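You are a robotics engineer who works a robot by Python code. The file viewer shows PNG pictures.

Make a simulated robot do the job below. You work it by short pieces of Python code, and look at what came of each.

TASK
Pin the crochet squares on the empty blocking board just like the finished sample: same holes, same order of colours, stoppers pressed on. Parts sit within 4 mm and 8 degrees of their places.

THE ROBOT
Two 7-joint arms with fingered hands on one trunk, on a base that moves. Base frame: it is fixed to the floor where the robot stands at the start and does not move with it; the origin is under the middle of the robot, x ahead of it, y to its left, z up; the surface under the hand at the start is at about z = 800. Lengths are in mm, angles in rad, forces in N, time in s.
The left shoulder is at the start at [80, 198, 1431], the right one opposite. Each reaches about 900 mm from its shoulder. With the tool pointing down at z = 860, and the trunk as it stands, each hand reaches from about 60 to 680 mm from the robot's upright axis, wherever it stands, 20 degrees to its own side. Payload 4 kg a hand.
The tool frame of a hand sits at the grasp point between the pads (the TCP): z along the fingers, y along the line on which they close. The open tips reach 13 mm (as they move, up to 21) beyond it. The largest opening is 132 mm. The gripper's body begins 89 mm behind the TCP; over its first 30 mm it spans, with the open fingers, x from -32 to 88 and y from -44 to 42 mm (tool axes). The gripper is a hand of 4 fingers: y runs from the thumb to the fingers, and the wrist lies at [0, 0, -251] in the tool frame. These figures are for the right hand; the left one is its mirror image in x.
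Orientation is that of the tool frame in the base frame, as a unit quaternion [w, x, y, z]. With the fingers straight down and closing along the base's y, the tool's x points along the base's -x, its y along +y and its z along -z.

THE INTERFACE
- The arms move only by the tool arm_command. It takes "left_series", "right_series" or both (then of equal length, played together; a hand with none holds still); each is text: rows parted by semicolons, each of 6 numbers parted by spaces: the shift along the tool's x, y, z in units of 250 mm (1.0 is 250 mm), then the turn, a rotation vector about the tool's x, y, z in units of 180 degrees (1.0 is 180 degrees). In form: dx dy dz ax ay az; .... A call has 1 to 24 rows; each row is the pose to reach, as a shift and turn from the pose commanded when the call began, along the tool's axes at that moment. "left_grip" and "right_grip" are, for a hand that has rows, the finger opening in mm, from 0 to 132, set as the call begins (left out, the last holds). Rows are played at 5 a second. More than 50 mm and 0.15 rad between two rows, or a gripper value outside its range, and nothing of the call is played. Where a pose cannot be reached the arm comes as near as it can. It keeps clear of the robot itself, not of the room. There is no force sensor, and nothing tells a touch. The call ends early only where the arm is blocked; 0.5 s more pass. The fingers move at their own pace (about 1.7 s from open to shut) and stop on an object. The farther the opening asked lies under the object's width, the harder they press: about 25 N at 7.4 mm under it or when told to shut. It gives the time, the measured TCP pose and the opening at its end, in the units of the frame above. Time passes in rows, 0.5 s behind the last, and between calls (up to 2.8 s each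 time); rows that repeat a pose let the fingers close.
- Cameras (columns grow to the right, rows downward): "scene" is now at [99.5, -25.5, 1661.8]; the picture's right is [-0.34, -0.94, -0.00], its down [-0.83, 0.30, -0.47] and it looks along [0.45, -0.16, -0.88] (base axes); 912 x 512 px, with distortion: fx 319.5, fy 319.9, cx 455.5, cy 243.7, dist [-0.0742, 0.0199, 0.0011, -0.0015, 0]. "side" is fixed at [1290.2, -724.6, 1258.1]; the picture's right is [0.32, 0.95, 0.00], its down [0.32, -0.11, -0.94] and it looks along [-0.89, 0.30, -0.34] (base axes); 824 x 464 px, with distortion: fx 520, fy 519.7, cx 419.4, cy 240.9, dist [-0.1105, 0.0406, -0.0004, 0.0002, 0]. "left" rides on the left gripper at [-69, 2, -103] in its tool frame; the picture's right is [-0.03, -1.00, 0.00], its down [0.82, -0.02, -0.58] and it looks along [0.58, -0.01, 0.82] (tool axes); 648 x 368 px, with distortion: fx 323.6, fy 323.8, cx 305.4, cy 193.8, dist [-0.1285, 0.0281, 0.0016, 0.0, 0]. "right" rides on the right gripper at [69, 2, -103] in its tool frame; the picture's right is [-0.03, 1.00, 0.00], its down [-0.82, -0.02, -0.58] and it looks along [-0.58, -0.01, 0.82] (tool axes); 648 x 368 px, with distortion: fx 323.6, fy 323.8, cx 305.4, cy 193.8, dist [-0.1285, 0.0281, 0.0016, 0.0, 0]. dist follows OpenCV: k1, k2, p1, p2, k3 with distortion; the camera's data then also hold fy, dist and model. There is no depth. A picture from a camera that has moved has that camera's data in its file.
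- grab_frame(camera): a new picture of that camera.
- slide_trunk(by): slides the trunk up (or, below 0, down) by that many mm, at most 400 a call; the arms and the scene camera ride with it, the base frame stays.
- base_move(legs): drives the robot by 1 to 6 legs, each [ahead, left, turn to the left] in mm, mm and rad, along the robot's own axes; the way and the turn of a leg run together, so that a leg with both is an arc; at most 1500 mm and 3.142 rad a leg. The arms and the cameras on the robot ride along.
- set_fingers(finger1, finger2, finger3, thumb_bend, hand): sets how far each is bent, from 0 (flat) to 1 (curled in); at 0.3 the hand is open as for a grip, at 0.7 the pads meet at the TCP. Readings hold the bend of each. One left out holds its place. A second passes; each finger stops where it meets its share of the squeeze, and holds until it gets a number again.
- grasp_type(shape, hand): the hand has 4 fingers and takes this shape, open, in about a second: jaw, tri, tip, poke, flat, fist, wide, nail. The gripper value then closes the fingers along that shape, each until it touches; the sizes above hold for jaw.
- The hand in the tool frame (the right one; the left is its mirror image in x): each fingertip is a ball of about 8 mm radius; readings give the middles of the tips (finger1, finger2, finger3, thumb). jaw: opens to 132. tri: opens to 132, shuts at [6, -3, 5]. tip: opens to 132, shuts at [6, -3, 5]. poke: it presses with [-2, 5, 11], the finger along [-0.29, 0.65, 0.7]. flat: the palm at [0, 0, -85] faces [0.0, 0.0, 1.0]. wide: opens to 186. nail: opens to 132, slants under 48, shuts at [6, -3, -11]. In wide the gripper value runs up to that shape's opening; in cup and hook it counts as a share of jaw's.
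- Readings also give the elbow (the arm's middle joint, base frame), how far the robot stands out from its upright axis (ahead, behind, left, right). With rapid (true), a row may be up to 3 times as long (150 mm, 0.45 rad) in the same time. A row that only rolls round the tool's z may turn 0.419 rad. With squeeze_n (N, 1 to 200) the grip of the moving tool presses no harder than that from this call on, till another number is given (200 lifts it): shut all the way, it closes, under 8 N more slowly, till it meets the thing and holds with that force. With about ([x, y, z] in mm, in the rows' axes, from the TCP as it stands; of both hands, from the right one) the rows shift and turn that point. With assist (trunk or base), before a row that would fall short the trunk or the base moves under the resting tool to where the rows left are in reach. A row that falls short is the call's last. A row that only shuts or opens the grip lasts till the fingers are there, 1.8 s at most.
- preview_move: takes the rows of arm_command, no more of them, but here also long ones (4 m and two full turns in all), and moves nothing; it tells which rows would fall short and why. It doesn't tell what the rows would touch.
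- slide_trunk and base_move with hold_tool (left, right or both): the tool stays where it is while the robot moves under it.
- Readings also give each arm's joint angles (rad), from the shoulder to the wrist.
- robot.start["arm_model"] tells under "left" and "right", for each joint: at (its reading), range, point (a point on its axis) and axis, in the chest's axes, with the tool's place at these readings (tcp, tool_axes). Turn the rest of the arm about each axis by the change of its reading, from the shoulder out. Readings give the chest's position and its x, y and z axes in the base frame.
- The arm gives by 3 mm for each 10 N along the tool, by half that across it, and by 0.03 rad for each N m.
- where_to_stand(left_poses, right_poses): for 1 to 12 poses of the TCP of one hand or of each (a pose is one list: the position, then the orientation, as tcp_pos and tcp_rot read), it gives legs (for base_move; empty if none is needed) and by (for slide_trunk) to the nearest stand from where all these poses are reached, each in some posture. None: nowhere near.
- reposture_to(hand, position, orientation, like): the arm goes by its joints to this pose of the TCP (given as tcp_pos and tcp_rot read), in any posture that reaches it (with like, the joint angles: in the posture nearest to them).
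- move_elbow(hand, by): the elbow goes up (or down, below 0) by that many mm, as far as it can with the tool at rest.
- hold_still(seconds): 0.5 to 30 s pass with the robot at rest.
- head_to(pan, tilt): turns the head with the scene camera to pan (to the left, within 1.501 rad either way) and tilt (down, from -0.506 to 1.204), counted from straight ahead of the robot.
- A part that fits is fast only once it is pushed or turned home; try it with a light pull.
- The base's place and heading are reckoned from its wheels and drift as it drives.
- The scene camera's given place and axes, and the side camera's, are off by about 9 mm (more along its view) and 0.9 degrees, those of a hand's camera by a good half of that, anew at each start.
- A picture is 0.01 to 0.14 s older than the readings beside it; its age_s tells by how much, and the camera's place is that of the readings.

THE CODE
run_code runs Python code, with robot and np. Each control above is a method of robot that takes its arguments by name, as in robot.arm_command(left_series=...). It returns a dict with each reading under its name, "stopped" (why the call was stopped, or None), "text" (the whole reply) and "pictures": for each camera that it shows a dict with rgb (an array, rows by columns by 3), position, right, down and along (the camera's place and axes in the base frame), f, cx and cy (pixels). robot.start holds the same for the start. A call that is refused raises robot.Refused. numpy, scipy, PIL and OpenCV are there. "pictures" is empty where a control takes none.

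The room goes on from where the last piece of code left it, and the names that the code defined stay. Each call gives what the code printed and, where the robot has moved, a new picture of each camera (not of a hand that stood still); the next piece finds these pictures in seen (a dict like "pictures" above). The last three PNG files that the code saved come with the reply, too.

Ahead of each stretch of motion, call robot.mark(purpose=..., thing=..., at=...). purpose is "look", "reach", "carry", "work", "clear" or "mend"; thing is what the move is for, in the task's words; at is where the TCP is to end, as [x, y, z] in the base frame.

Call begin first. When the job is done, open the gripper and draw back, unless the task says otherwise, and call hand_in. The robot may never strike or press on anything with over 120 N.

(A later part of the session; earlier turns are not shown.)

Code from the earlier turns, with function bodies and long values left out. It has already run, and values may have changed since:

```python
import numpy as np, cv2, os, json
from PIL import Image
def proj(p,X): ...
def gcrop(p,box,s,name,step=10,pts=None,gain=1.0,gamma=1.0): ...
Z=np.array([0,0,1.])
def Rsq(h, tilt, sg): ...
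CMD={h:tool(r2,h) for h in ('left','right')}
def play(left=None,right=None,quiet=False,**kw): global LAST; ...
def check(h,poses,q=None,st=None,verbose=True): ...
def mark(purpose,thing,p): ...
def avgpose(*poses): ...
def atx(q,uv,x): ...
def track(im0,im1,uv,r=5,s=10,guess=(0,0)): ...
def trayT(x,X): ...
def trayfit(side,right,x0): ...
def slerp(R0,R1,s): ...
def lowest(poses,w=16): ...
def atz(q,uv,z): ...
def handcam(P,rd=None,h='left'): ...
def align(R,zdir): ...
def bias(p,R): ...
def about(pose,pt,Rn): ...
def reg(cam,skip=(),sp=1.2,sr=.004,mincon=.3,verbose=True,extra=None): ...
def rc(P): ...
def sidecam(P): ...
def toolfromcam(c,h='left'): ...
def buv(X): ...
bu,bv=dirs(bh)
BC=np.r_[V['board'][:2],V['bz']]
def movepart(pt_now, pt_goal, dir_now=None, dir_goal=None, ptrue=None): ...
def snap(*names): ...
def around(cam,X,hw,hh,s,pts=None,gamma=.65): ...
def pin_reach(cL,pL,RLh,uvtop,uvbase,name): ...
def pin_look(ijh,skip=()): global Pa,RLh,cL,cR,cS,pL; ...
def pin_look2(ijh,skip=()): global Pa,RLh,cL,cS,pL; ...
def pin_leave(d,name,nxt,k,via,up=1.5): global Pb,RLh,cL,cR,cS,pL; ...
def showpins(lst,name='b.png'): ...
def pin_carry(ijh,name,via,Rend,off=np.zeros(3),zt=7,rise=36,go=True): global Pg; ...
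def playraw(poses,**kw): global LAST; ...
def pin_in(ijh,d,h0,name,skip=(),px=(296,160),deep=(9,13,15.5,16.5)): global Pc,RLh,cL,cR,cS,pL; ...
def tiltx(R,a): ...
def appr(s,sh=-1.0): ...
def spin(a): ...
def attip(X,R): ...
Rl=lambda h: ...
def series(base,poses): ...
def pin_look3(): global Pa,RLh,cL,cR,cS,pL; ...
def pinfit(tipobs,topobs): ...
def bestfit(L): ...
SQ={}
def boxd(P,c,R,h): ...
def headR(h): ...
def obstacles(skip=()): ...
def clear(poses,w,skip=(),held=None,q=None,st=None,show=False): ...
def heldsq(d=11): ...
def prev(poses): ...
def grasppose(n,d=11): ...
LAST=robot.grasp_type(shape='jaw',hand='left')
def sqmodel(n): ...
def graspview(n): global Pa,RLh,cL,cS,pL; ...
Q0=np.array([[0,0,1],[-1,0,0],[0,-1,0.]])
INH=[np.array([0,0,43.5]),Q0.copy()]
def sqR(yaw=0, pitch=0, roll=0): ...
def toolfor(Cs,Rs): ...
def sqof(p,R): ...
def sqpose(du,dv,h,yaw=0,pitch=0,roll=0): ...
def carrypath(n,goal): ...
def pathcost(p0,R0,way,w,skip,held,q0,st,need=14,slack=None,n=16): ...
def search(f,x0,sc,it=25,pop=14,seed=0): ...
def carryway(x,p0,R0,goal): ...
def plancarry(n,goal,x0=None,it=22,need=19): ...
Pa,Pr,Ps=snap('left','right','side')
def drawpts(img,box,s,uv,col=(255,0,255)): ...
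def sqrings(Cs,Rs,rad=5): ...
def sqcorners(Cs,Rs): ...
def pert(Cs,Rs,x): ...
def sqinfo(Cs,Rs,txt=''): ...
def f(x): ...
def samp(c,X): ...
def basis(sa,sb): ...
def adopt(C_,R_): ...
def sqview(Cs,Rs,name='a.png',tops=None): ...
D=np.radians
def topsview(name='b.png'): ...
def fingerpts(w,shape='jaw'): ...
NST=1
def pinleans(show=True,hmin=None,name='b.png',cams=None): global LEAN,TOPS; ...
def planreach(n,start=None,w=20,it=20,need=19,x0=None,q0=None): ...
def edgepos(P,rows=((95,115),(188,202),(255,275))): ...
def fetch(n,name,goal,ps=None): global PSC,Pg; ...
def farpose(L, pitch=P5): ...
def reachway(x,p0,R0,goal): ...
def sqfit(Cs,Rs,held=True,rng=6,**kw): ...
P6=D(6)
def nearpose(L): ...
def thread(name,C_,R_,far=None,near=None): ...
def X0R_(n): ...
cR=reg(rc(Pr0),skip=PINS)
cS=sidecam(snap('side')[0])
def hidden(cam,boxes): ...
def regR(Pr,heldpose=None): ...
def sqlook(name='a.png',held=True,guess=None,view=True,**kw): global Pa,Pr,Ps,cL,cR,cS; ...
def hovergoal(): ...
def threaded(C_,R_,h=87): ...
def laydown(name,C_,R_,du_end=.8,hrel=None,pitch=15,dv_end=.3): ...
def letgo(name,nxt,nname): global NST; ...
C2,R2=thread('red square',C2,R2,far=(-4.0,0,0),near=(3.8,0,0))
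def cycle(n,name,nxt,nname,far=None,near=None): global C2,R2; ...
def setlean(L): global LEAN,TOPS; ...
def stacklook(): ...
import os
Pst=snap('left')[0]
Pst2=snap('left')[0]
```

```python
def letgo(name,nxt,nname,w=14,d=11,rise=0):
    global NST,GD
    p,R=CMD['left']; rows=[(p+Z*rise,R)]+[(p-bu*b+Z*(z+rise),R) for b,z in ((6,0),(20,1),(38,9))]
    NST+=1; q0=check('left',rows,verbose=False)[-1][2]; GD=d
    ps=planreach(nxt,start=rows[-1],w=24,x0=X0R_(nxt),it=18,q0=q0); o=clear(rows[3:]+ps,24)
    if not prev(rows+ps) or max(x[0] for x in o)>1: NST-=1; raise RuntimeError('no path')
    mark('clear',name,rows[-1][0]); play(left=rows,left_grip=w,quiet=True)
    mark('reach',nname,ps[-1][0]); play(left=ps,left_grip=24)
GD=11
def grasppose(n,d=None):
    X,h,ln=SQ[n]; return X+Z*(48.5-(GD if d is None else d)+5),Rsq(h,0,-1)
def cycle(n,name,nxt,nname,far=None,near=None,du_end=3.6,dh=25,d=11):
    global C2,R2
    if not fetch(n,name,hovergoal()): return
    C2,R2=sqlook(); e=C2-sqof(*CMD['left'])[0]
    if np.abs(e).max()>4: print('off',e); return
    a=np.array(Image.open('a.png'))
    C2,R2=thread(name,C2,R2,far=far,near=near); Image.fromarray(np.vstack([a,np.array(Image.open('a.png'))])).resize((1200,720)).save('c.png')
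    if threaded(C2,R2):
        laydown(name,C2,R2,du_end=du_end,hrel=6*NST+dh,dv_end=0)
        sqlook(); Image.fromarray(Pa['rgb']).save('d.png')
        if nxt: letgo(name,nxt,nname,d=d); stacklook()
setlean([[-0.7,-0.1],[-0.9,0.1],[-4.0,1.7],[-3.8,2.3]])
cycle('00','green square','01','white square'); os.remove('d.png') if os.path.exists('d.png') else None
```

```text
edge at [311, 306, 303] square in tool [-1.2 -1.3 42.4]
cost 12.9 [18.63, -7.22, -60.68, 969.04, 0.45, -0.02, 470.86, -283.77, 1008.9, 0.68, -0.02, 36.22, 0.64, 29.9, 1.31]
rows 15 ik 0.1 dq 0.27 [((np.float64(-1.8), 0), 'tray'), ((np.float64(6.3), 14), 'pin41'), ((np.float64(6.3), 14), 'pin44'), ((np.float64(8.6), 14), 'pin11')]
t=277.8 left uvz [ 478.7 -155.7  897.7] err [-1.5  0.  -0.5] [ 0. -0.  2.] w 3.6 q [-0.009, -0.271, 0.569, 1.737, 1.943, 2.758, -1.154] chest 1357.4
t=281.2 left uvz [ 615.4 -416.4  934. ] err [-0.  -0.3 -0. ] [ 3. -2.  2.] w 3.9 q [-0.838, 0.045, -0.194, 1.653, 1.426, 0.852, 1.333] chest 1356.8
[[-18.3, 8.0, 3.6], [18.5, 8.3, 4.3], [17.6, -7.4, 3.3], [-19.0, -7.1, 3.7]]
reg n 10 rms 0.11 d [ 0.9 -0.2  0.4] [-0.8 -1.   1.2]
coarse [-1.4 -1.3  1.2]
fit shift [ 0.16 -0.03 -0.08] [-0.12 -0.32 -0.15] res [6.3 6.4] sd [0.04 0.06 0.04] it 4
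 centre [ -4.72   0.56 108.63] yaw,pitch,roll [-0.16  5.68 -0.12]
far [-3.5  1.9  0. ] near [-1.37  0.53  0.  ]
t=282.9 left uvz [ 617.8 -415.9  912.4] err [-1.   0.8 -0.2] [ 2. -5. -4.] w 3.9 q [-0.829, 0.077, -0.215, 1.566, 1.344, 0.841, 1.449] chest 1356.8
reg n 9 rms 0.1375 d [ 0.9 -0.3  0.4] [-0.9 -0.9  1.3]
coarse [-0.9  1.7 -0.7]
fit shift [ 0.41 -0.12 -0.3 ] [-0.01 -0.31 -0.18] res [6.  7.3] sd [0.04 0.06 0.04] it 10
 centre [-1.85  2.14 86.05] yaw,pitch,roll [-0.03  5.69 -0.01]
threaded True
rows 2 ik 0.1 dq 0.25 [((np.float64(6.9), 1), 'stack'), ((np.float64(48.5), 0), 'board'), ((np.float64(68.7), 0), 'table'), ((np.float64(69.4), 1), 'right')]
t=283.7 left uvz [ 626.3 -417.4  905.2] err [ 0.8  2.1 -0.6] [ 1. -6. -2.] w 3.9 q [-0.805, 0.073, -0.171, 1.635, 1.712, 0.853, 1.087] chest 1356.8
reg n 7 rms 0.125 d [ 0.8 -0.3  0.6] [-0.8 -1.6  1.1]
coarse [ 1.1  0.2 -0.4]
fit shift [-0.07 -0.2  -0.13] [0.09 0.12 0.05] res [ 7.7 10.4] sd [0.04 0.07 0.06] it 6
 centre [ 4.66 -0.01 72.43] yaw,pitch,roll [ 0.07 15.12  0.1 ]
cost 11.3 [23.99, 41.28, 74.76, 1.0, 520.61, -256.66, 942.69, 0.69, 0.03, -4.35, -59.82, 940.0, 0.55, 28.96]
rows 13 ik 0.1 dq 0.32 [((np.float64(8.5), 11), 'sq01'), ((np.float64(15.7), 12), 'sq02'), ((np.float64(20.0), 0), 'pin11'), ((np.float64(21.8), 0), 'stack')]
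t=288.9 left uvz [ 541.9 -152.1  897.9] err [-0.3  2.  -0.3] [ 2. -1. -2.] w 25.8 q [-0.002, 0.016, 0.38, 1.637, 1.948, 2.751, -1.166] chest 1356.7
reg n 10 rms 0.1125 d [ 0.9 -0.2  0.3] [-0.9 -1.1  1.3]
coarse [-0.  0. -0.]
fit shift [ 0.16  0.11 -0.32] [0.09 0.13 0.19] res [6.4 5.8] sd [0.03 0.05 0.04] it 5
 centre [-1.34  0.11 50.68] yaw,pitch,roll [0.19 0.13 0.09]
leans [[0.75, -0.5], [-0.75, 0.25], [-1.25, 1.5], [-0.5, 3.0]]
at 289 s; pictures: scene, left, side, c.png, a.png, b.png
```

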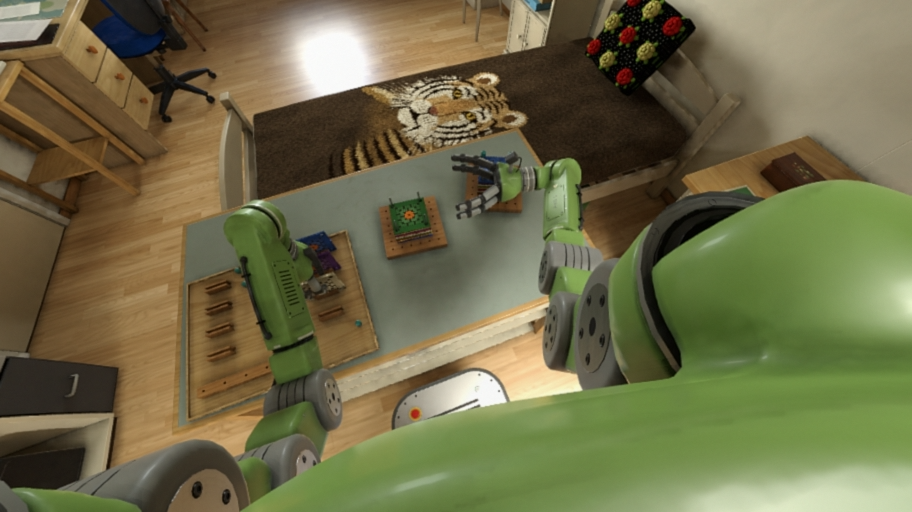

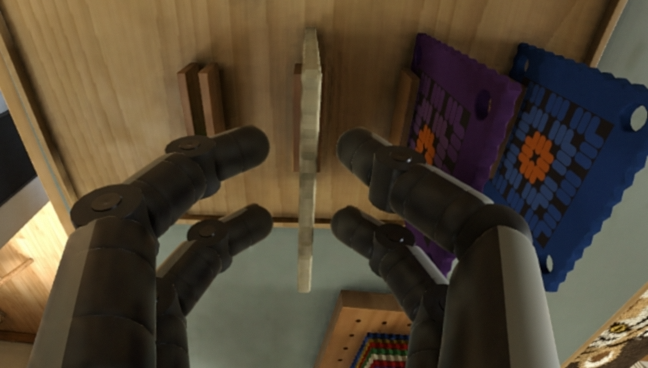

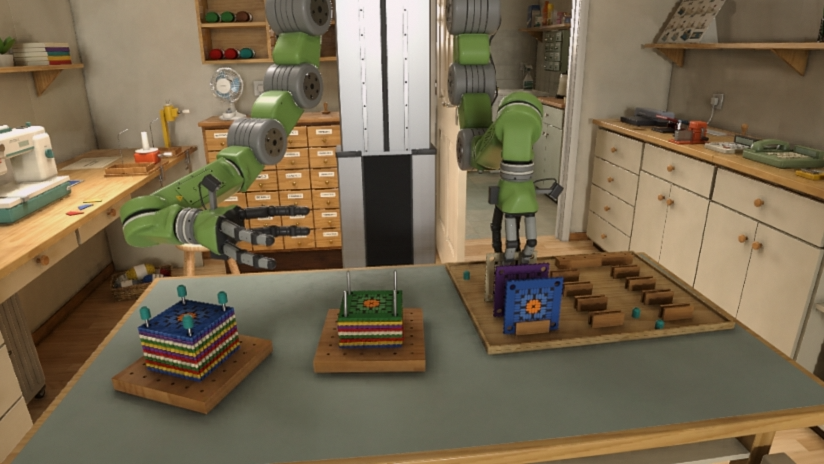

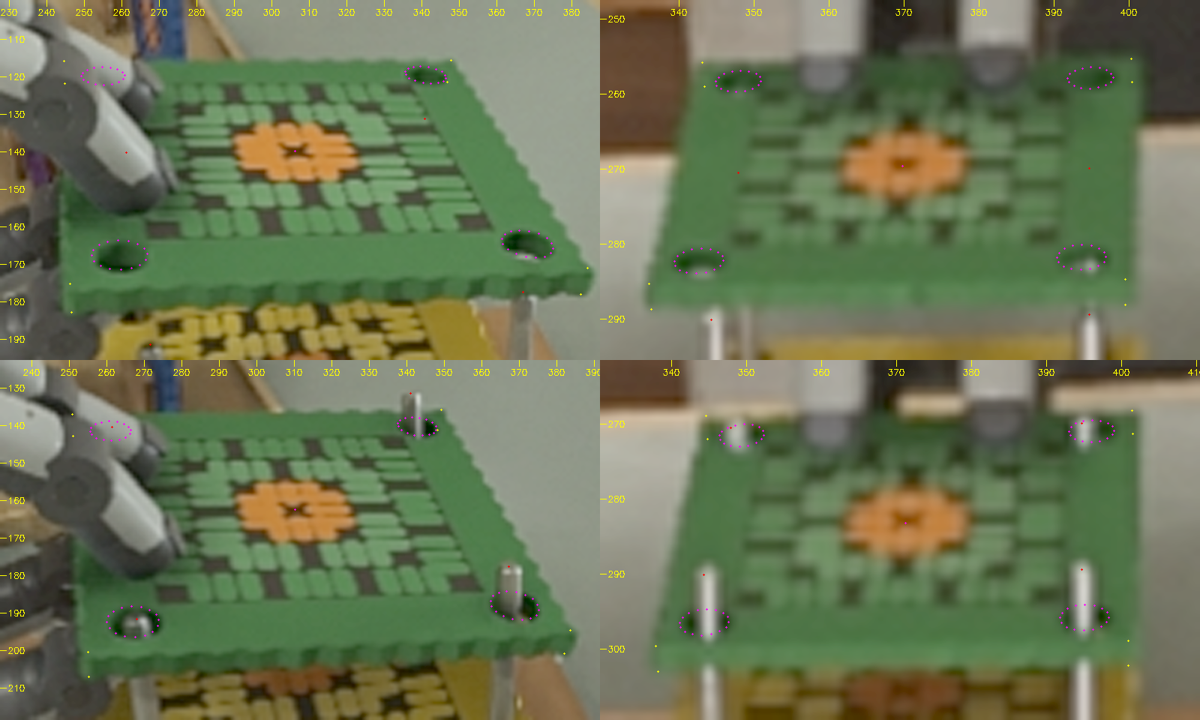

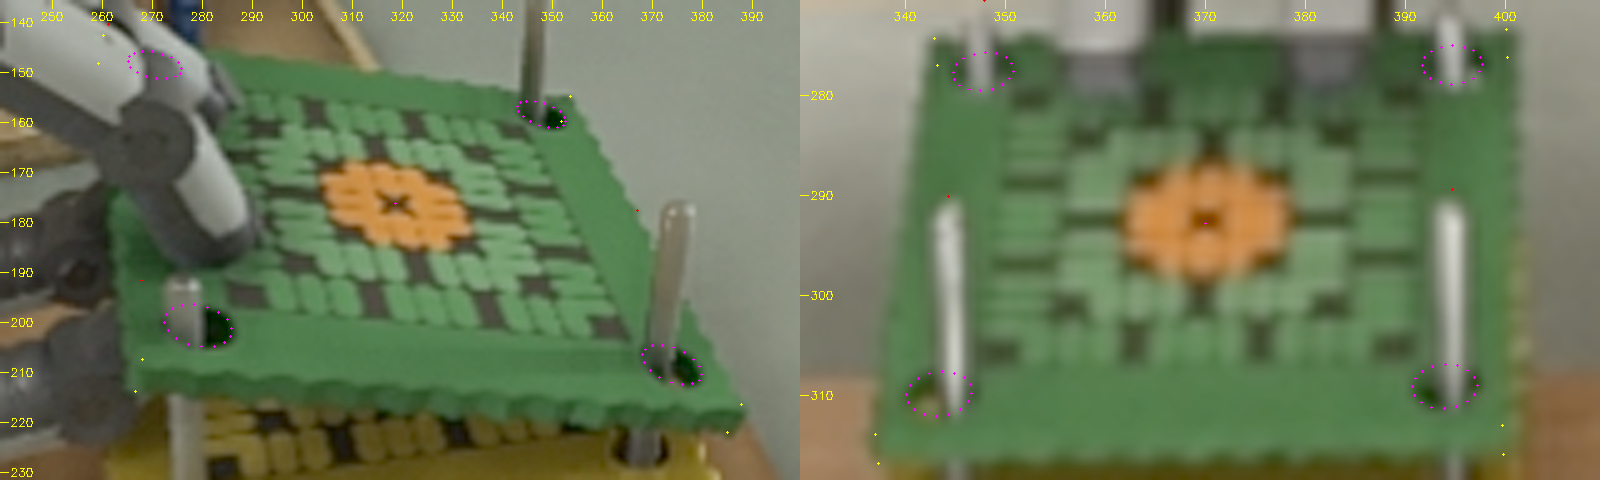

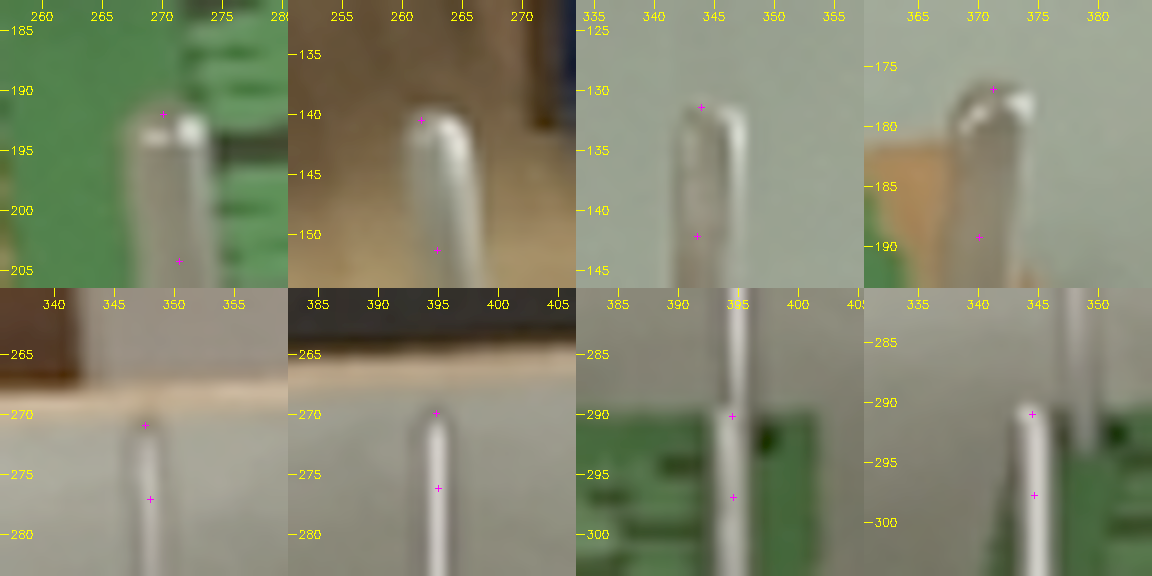

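```python
def stackview(name='d.png'):
    ims=[]
    hs=np.arange(NST)*6+3
    for c,cs,(hw,hh,s) in ((cR,[(-1,-1),(1,-1)],(14,46,9)),(cS,[(1,-1),(1,1)],(9,23,18))):
        for a,b in cs:
            P=BC+a*49.3*bu+b*49.3*bv+np.outer(hs,Z); u=proj(c,BC+a*49.3*bu+b*49.3*bv+Z*36)[0].round().astype(int); box=(u[0]-hw,u[1]-hh,u[0]+hw,u[1]+hh)
            im=gcrop(c,box,s,None,5,gamma=.55); drawpts(im,box,s,proj(c,P)); ims.append(im)
    Image.fromarray(np.hstack(ims)).save(name)
setlean([[0.7,-0.3],[0.3,0.1],[-0.6,1.4],[-0.4,2.5]])
cycle('01','white square','02','purple square',du_end=3.2,d=7.8); stackview()
```

```text
edge at [309, 304, 302] square in tool [ 0.6 -0.2 42.7]
cost 12.7 [20.19, -11.26, -68.08, 969.12, 0.48, -0.07, 524.68, -294.37, 1024.46, 0.83, -0.02, 28.04, 0.09, 4.02, 1.35]
rows 15 ik 0.1 dq 0.31 [((np.float64(-1.8), 0), 'tray'), ((np.float64(6.3), 13), 'pin41'), ((np.float64(6.7), 14), 'pin44'), ((np.float64(8.0), 14), 'pin11')]
t=290.7 left uvz [ 542.2 -152.2  897.9] err [ 0.1  1.9 -0.3] [ 0. -3. -2.] w 3.6 q [-0.002, 0.016, 0.379, 1.639, 1.95, 2.749, -1.164] chest 1356.6
t=294.2 left uvz [ 618.4 -416.8  933.7] err [-0.4 -0.3 -0.3] [-3. -1. -2.] w 3.6 q [-0.827, 0.054, -0.206, 1.658, 1.433, 0.836, 1.339] chest 1354.5
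[[-17.3, 8.7, 3.9], [18.3, 8.7, 4.9], [18.3, -6.0, 5.1], [-18.7, -6.1, 4.3]]
reg n 9 rms 0.115 d [ 0.9 -0.2  0.5] [-0.9 -1.   1.3]
coarse [-1.2 -0.2 -0.7]
fit shift [-0.34 -0.18 -0.5 ] [ 0.26 -0.2   0.4 ] res [14.  12.4] sd [0.03 0.05 0.03] it 10
 centre [ -1.59   1.46 106.3 ] yaw,pitch,roll [0.43 5.8  0.26]
far [-0.1   1.85  0.  ] near [0.3  0.84 0.01]
t=295.7 left uvz [ 620.9 -416.1  914.4] err [ 0.2  1.2 -0.5] [ 3. -4. -1.] w 3.6 q [-0.82, 0.08, -0.223, 1.583, 1.361, 0.826, 1.438] chest 1354.5
reg n 9 rms 0.135 d [ 0.9 -0.3  0.4] [-0.8 -1.   1.3]
coarse [1.2 1.9 0.3]
fit shift [-0.05 -0.21 -0.04] [ 0.21 -0.25  0.14] res [13.5 12.8] sd [0.03 0.05 0.04] it 5
 centre [ 1.42  2.51 87.23] yaw,pitch,roll [0.46 5.75 0.21]
threaded True
rows 2 ik 0.1 dq 0.26 [((np.float64(7.8), 0), 'stack'), ((np.float64(53.6), 0), 'board'), ((np.float64(71.2), 1), 'right'), ((np.float64(73.7), 0), 'table')]
t=296.5 left uvz [ 622.6 -418.5  912.1] err [-1.3  1.2 -1. ] [ 3. -4.  0.] w 3.6 q [-0.801, 0.063, -0.176, 1.679, 1.749, 0.845, 1.056] chest 1354.5
reg n 9 rms 0.13 d [ 0.9 -0.2  0.6] [-1.  -1.1  1.1]
coarse [ 0.6 -1.2 -0.1]
fit shift [-0.31  0.26 -0.52] [0.06 0.25 0.06] res [18.5 17.3] sd [0.04 0.06 0.04] it 7
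 centre [ 3.48 -0.92 78.39] yaw,pitch,roll [ 0.08 15.25  0.07]
cost 11.0 [11.87, 36.39, 62.89, 0.9, 568.26, -306.25, 956.26, 0.74, -0.01, -22.15, -64.75, 933.32, 0.39, 18.11]
rows 13 ik 0.1 dq 0.31 [((np.float64(8.5), 11), 'sq02'), ((np.float64(16.1), 12), 'sq03'), ((np.float64(23.7), 0), 'stack'), ((np.float64(24.7), 0), 'pin11')]
t=301.6 left uvz [ 603.9 -151.9  902. ] err [-1.   1.1  0.6] [ 2.  3. -3.] w 25.0 q [0.0, 0.257, 0.271, 1.452, 2.068, 2.609, -1.056] chest 1355.3
reg n 10 rms 0.1025 d [ 1.1 -0.2  0.3] [-0.8 -0.5  1.3]
coarse [-1.5  2.1 -0.4]
fit shift [-0.16  0.11  0.07] [-0.04  0.05 -0.61] res [13.8 11.6] sd [0.03 0.04 0.03] it 6
 centre [-3.2   2.17 56.64] yaw,pitch,roll [-0.61  0.05 -0.04]
leans [[-3.75, 1.0], [0.25, 0.5], [-3.5, 1.5], [-1.5, 3.25]]
at 302 s; pictures: scene, left, side, a.png, b.png, d.png
```

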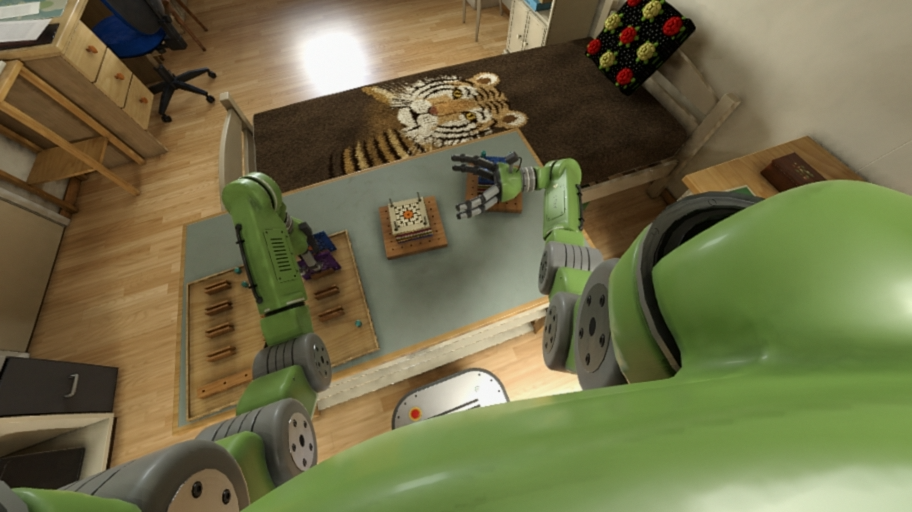

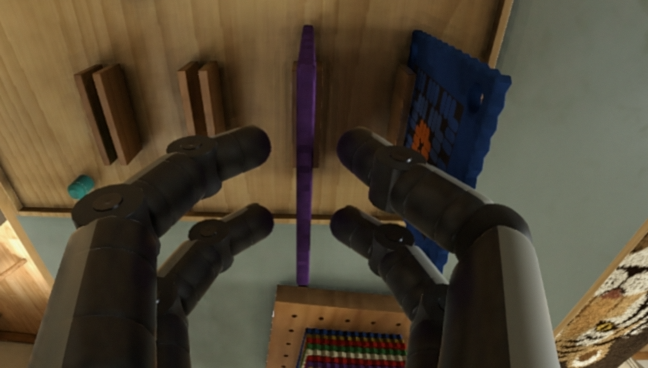

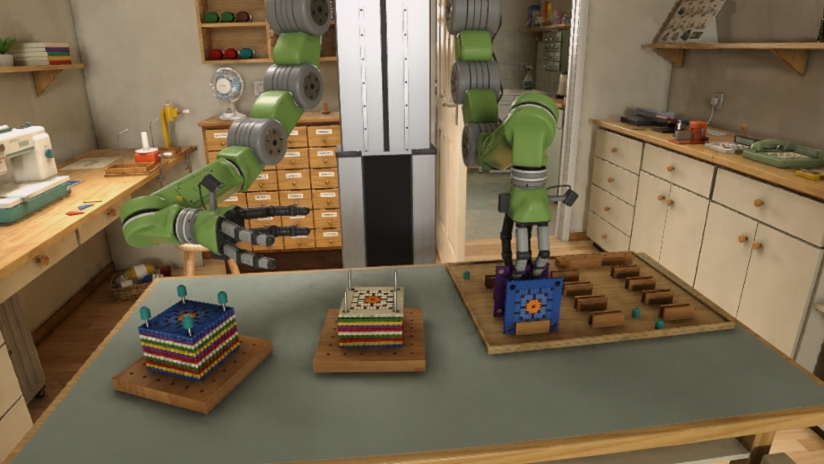

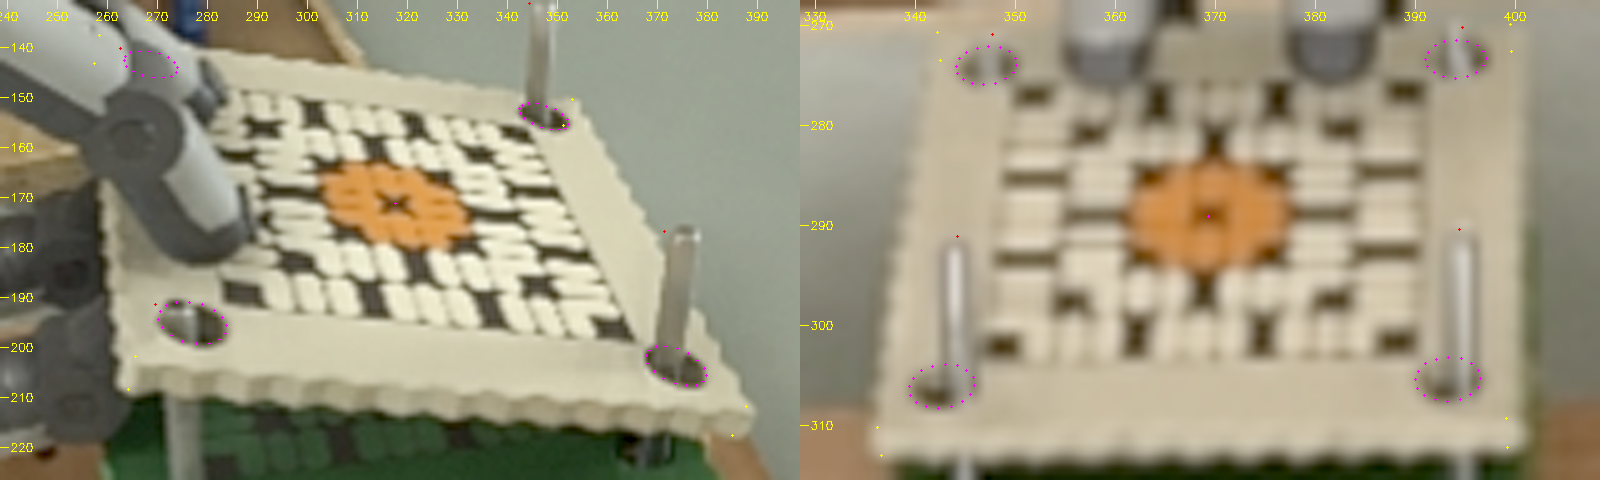

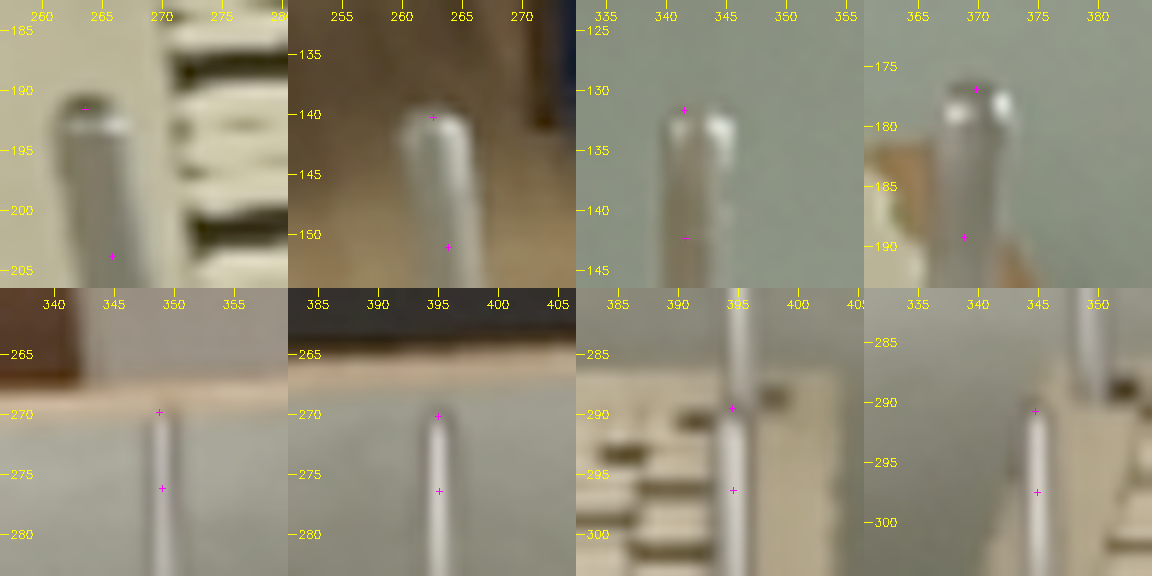

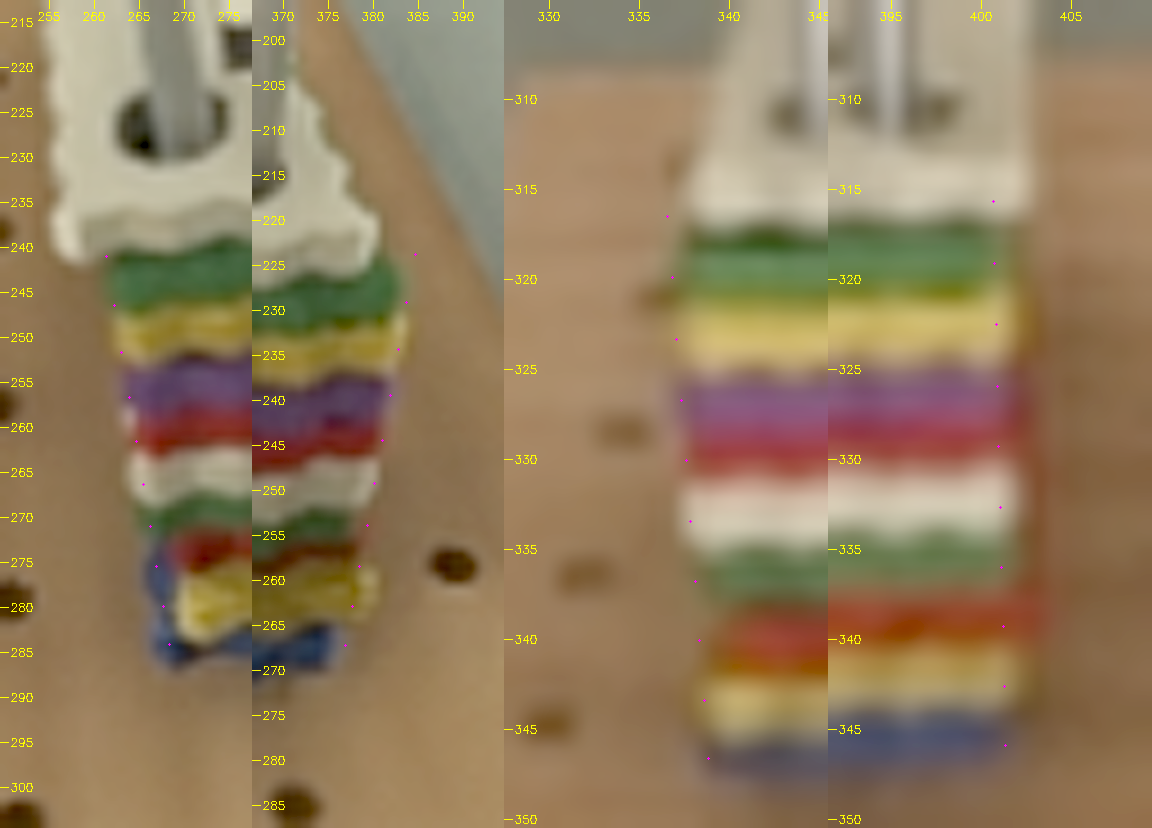

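```python
def hovergoal():
    INH[0]=np.array([-1.5,2.0,41.0+11-GD]); INH[1]=Q0.copy(); du,dv,yaw=farpose(LEAN); return toolfor(*sqpose(du,dv,107.5,yaw=0,pitch=P6))
setlean([[-3.75,1.0],[0.4,0.3],[-2.6,1.5],[-1.5,3.1]])
if fetch('02','purple square',hovergoal()): C2,R2=sqlook()
os.remove('c.png')
print(farpose(LEAN),nearpose(LEAN),bestfit(LEAN))
```

```text
edge at [302, 303, 302] square in tool [-0.2 -1.1 46.8]
cost 12.1 [16.19, -19.08, -54.69, 976.18, 0.61, -0.08, 587.33, -262.02, 1013.62, 0.79, -0.08, 26.94, -5.5, 15.13, 1.32]
rows 15 ik 0.1 dq 0.35 [((np.float64(1.4), 0), 'tray'), ((np.float64(6.5), 14), 'pin41'), ((np.float64(6.6), 14), 'pin44'), ((np.float64(8.7), 14), 'pin14')]
t=303.3 left uvz [ 603.9 -152.1  902. ] err [-0.9  0.9  0.6] [ 3.  0. -5.] w 2.3 q [0.0, 0.257, 0.271, 1.454, 2.07, 2.608, -1.054] chest 1355.3
t=306.7 left uvz [ 615.8 -413.5  934.3] err [1.2 2.2 0. ] [ 3.  3. -2.] w 2.3 q [-0.834, 0.033, -0.185, 1.663, 1.443, 0.846, 1.318] chest 1355.7
[[-17.3, 8.1, 5.4], [17.7, 8.6, 5.2], [17.5, -8.7, 5.1], [-19.1, -6.4, 5.5]]
reg n 10 rms 0.1275 d [ 0.9 -0.2  0.5] [-0.8 -1.   1.2]
coarse [0.3 1.1 0.3]
fit shift [ 0.13 -0.21 -0.15] [-0.38  0.54  0.19] res [5.4 5.3] sd [0.03 0.05 0.03] it 5
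 centre [ -1.25   2.66 107.68] yaw,pitch,roll [ 0.15  6.54 -0.39]
(np.float64(-1.65), np.float64(1.7499999999999998), np.float64(0.014102564102564105)) (np.float64(-1.575), np.float64(-0.5199999999999999), np.float64(-0.03)) (array([-1.53,  1.29, -0.01]), array([2.07, 2.09, 1.36, 2.04]))
at 307 s; pictures: scene, left, side, a.png
```

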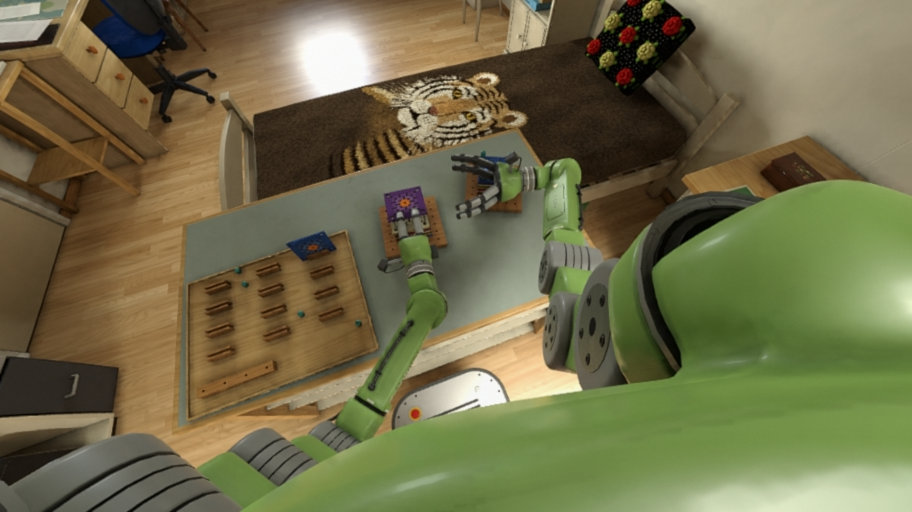

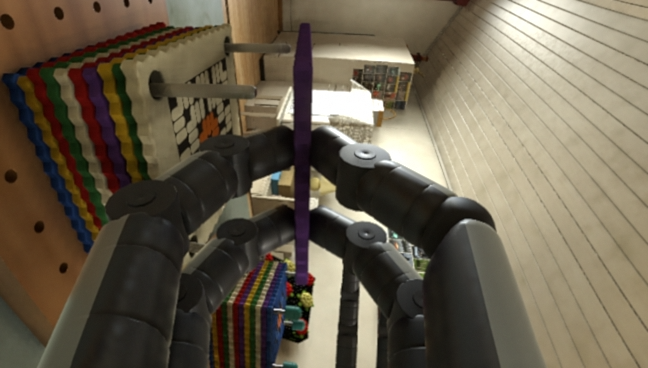

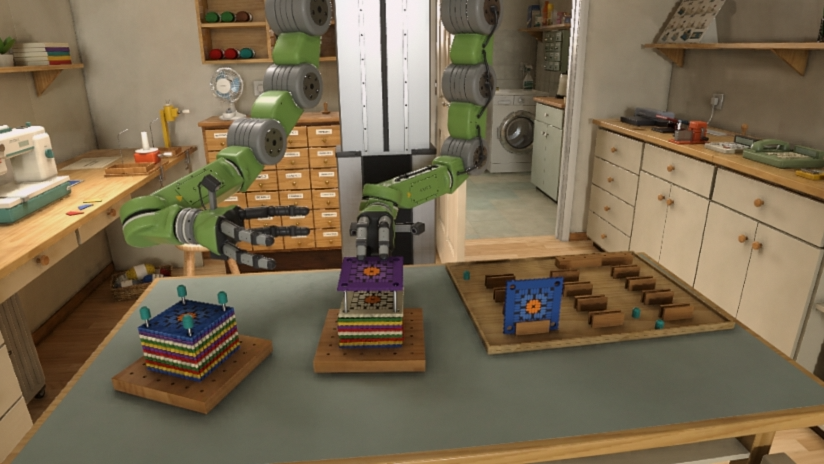

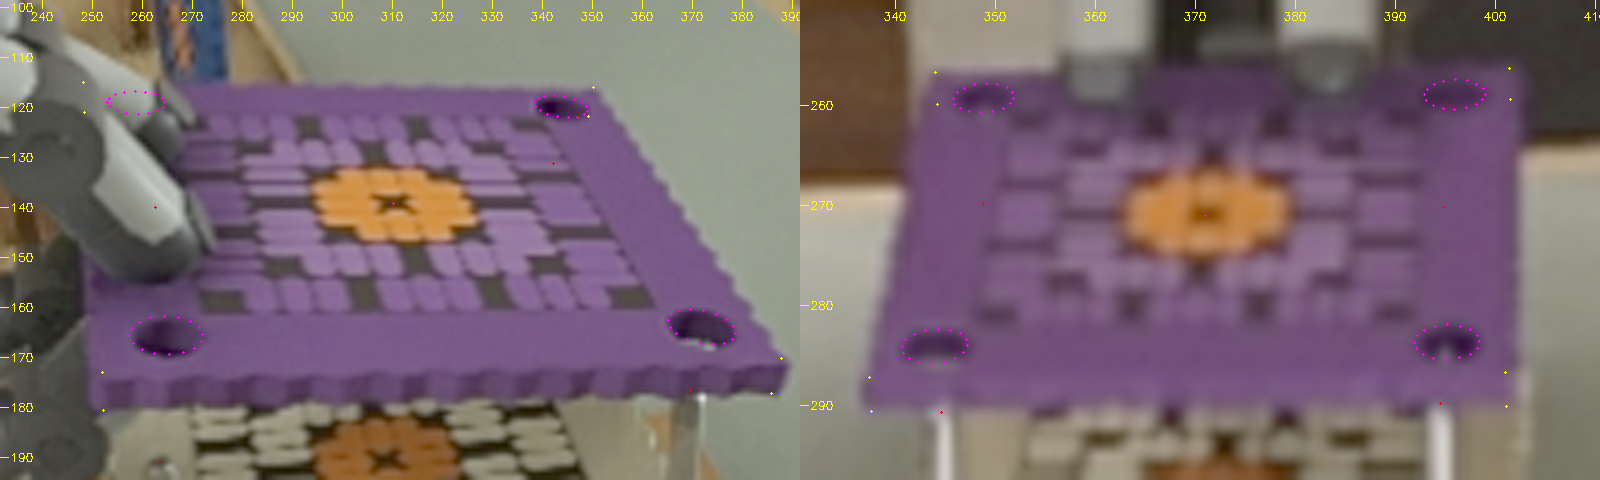

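```python
def thread2(name,C_,R_,f,n,hend=87.5,pend=6):
    adopt(C_,R_); sp=lambda q,h,pt=6:toolfor(*sqpose(q[0],q[1],h,yaw=q[2],pitch=D(pt)))
    dn=lambda pt:39*(np.sin(D(pt))-np.sin(D(6)))
    rows=[sp(f,105),sp(f,102),sp(f,98.3),sp(n,97.6),sp(n,96.8),sp(n,92.5),sp(n,hend-dn(pend),pend)]
    clear(rows,2,skip=['pins']); mark('work',name,rows[-1][0]); play(left=rows); return sqlook()
C2,R2=thread2('purple square',C2,R2,(-1.7,1.7,.01),(-1.6,-.4,-.03))
```

```text
rows 7 ik 0.1 dq 0.07 [((np.float64(3.0), 6), 'stack'), ((np.float64(48.9), 6), 'board'), ((np.float64(68.2), 6), 'table'), ((np.float64(74.6), 0), 'right')]
t=308.3 left uvz [ 613.3 -416.   914.5] err [-0.7  1.3  0.8] [ 4. -2. -6.] w 2.3 q [-0.817, 0.044, -0.208, 1.593, 1.342, 0.78, 1.468] chest 1355.7
reg n 9 rms 0.135 d [ 0.9 -0.2  0.6] [-0.9 -1.   1.5]
coarse [-0.   0.8 -1.4]
fit shift [-0.36 -0.35  0.39] [ 0.01 -0.05 -0.22] res [6.2 6.1] sd [0.04 0.05 0.04] it 7
 centre [-1.98  0.06 86.51] yaw,pitch,roll [-1.94  5.95  0.01]
at 308 s; pictures: scene, left, side, a.png
```

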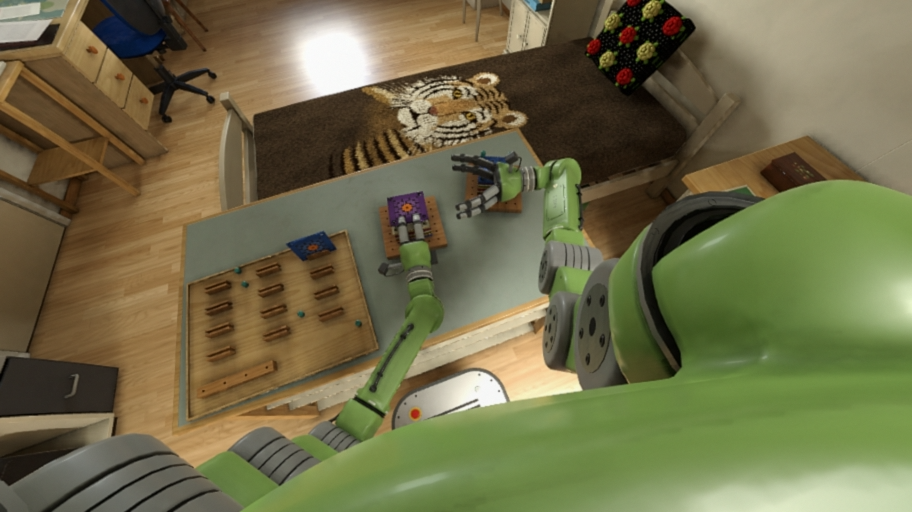

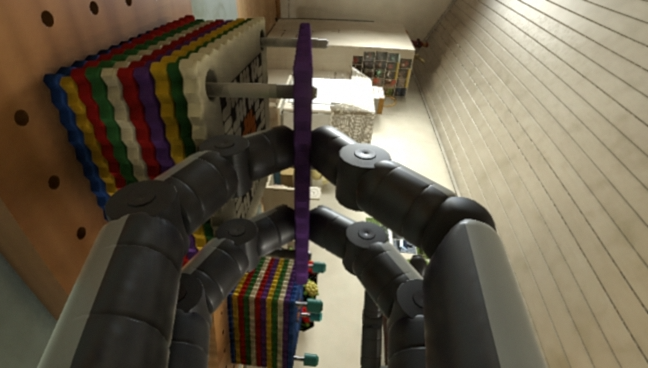

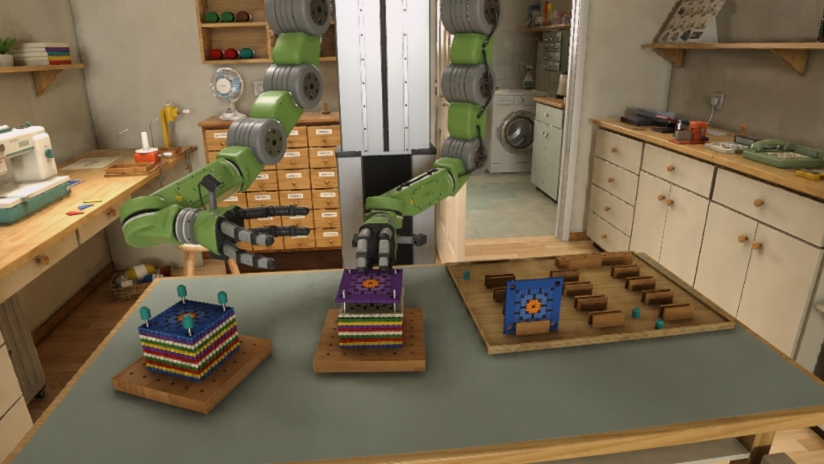

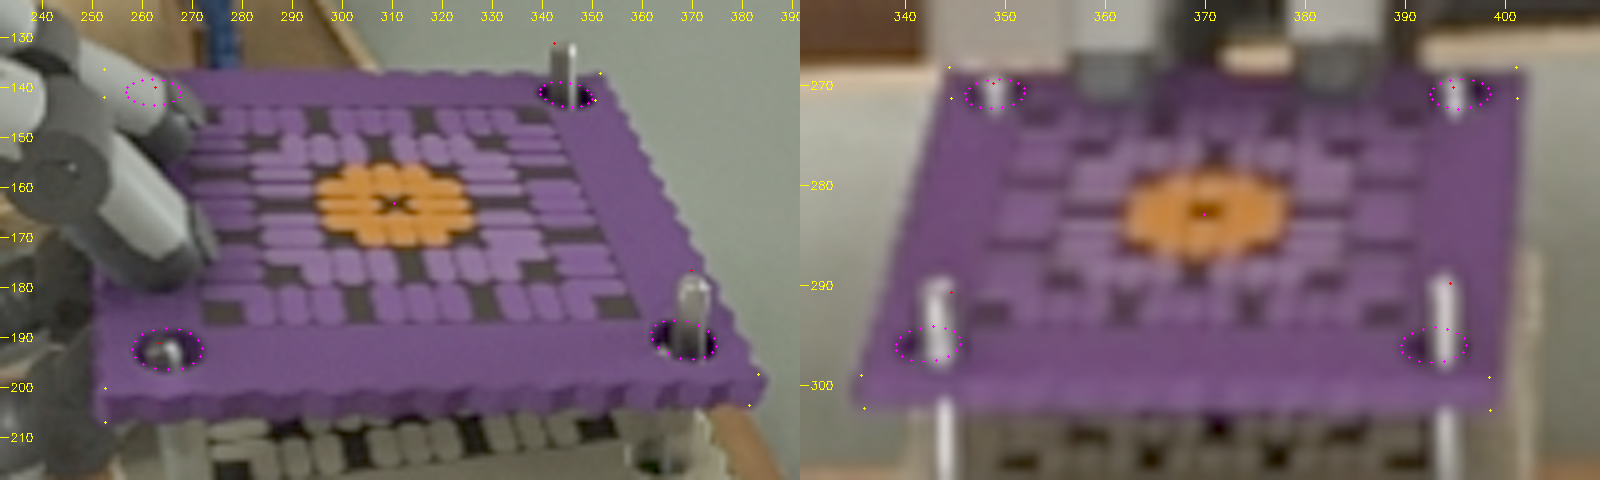

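```python
adopt(C2,R2)
rows=[toolfor(*sqpose(du,dv,h,yaw=yw,pitch=D(pt))) for du,dv,h,yw,pt in ((1,-.5,83.8,-.01,9.5),(3.8,-1,81,0,13))]
clear(rows,1,skip=['pins']); mark('work','purple square',rows[-1][0]); play(left=rows); C2,R2=sqlook('c.png')
letgo('purple square','03','blue square',w=10,d=7.8,rise=.5); stacklook(); stackview()
```

```text
rows 2 ik 0.0 dq 0.16 [((np.float64(2.7), 1), 'stack'), ((np.float64(51.8), 0), 'board'), ((np.float64(70.7), 1), 'right'), ((np.float64(71.5), 0), 'table')]
t=309.2 left uvz [ 620.7 -419.5  913.6] err [-0.1  1.   0.1] [-4. -1.  1.] w 2.3 q [-0.822, 0.056, -0.168, 1.642, 1.63, 0.852, 1.161] chest 1355.7
reg n 8 rms 0.1225 d [ 0.9 -0.2  0.5] [-0.7 -1.4  1.2]
coarse [-0.  0.  0.]
fit shift [ 0.47  0.02 -0.39] [-0.31 -0.    0.27] res [6.7 9.4] sd [0.04 0.06 0.05] it 6
 centre [ 4.27 -0.98 80.61] yaw,pitch,roll [ 0.2  13.   -0.32]
cost 11.5 [-5.46, 32.28, 67.49, 1.09, 600.86, -303.13, 938.26, 0.81, -0.02, -22.57, -71.64, 940.45, 0.39, 30.25]
rows 13 ik 0.1 dq 0.36 [((np.float64(8.6), 12), 'sq03'), ((np.float64(22.4), 0), 'stack'), ((np.float64(25.7), 1), 'pin14'), ((np.float64(26.1), 0), 'pin11')]
t=314.1 left uvz [ 667.5 -149.9  899.4] err [ 0.5  1.4 -2. ] [-3. -0. -0.] w 23.1 q [0.005, 0.515, 0.131, 1.225, 2.25, 2.382, -0.888] chest 1355.8
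reg n 10 rms 0.115 d [ 0.9 -0.3  0.2] [-1.  -1.   1.2]
coarse [ 4.  -0.6 -0.2]
fit shift [ 0.15 -0.2  -0.31] [0.08 0.11 0.66] res [5.5 6.2] sd [0.03 0.05 0.04] it 6
 centre [ 2.66 -0.8  62.51] yaw,pitch,roll [0.66 0.11 0.08]
leans [[4.5, -0.25], [4.75, -1.0], [2.0, 1.0], [3.5, 1.5]]
at 314 s; pictures: scene, left, side, c.png, b.png, d.png
```

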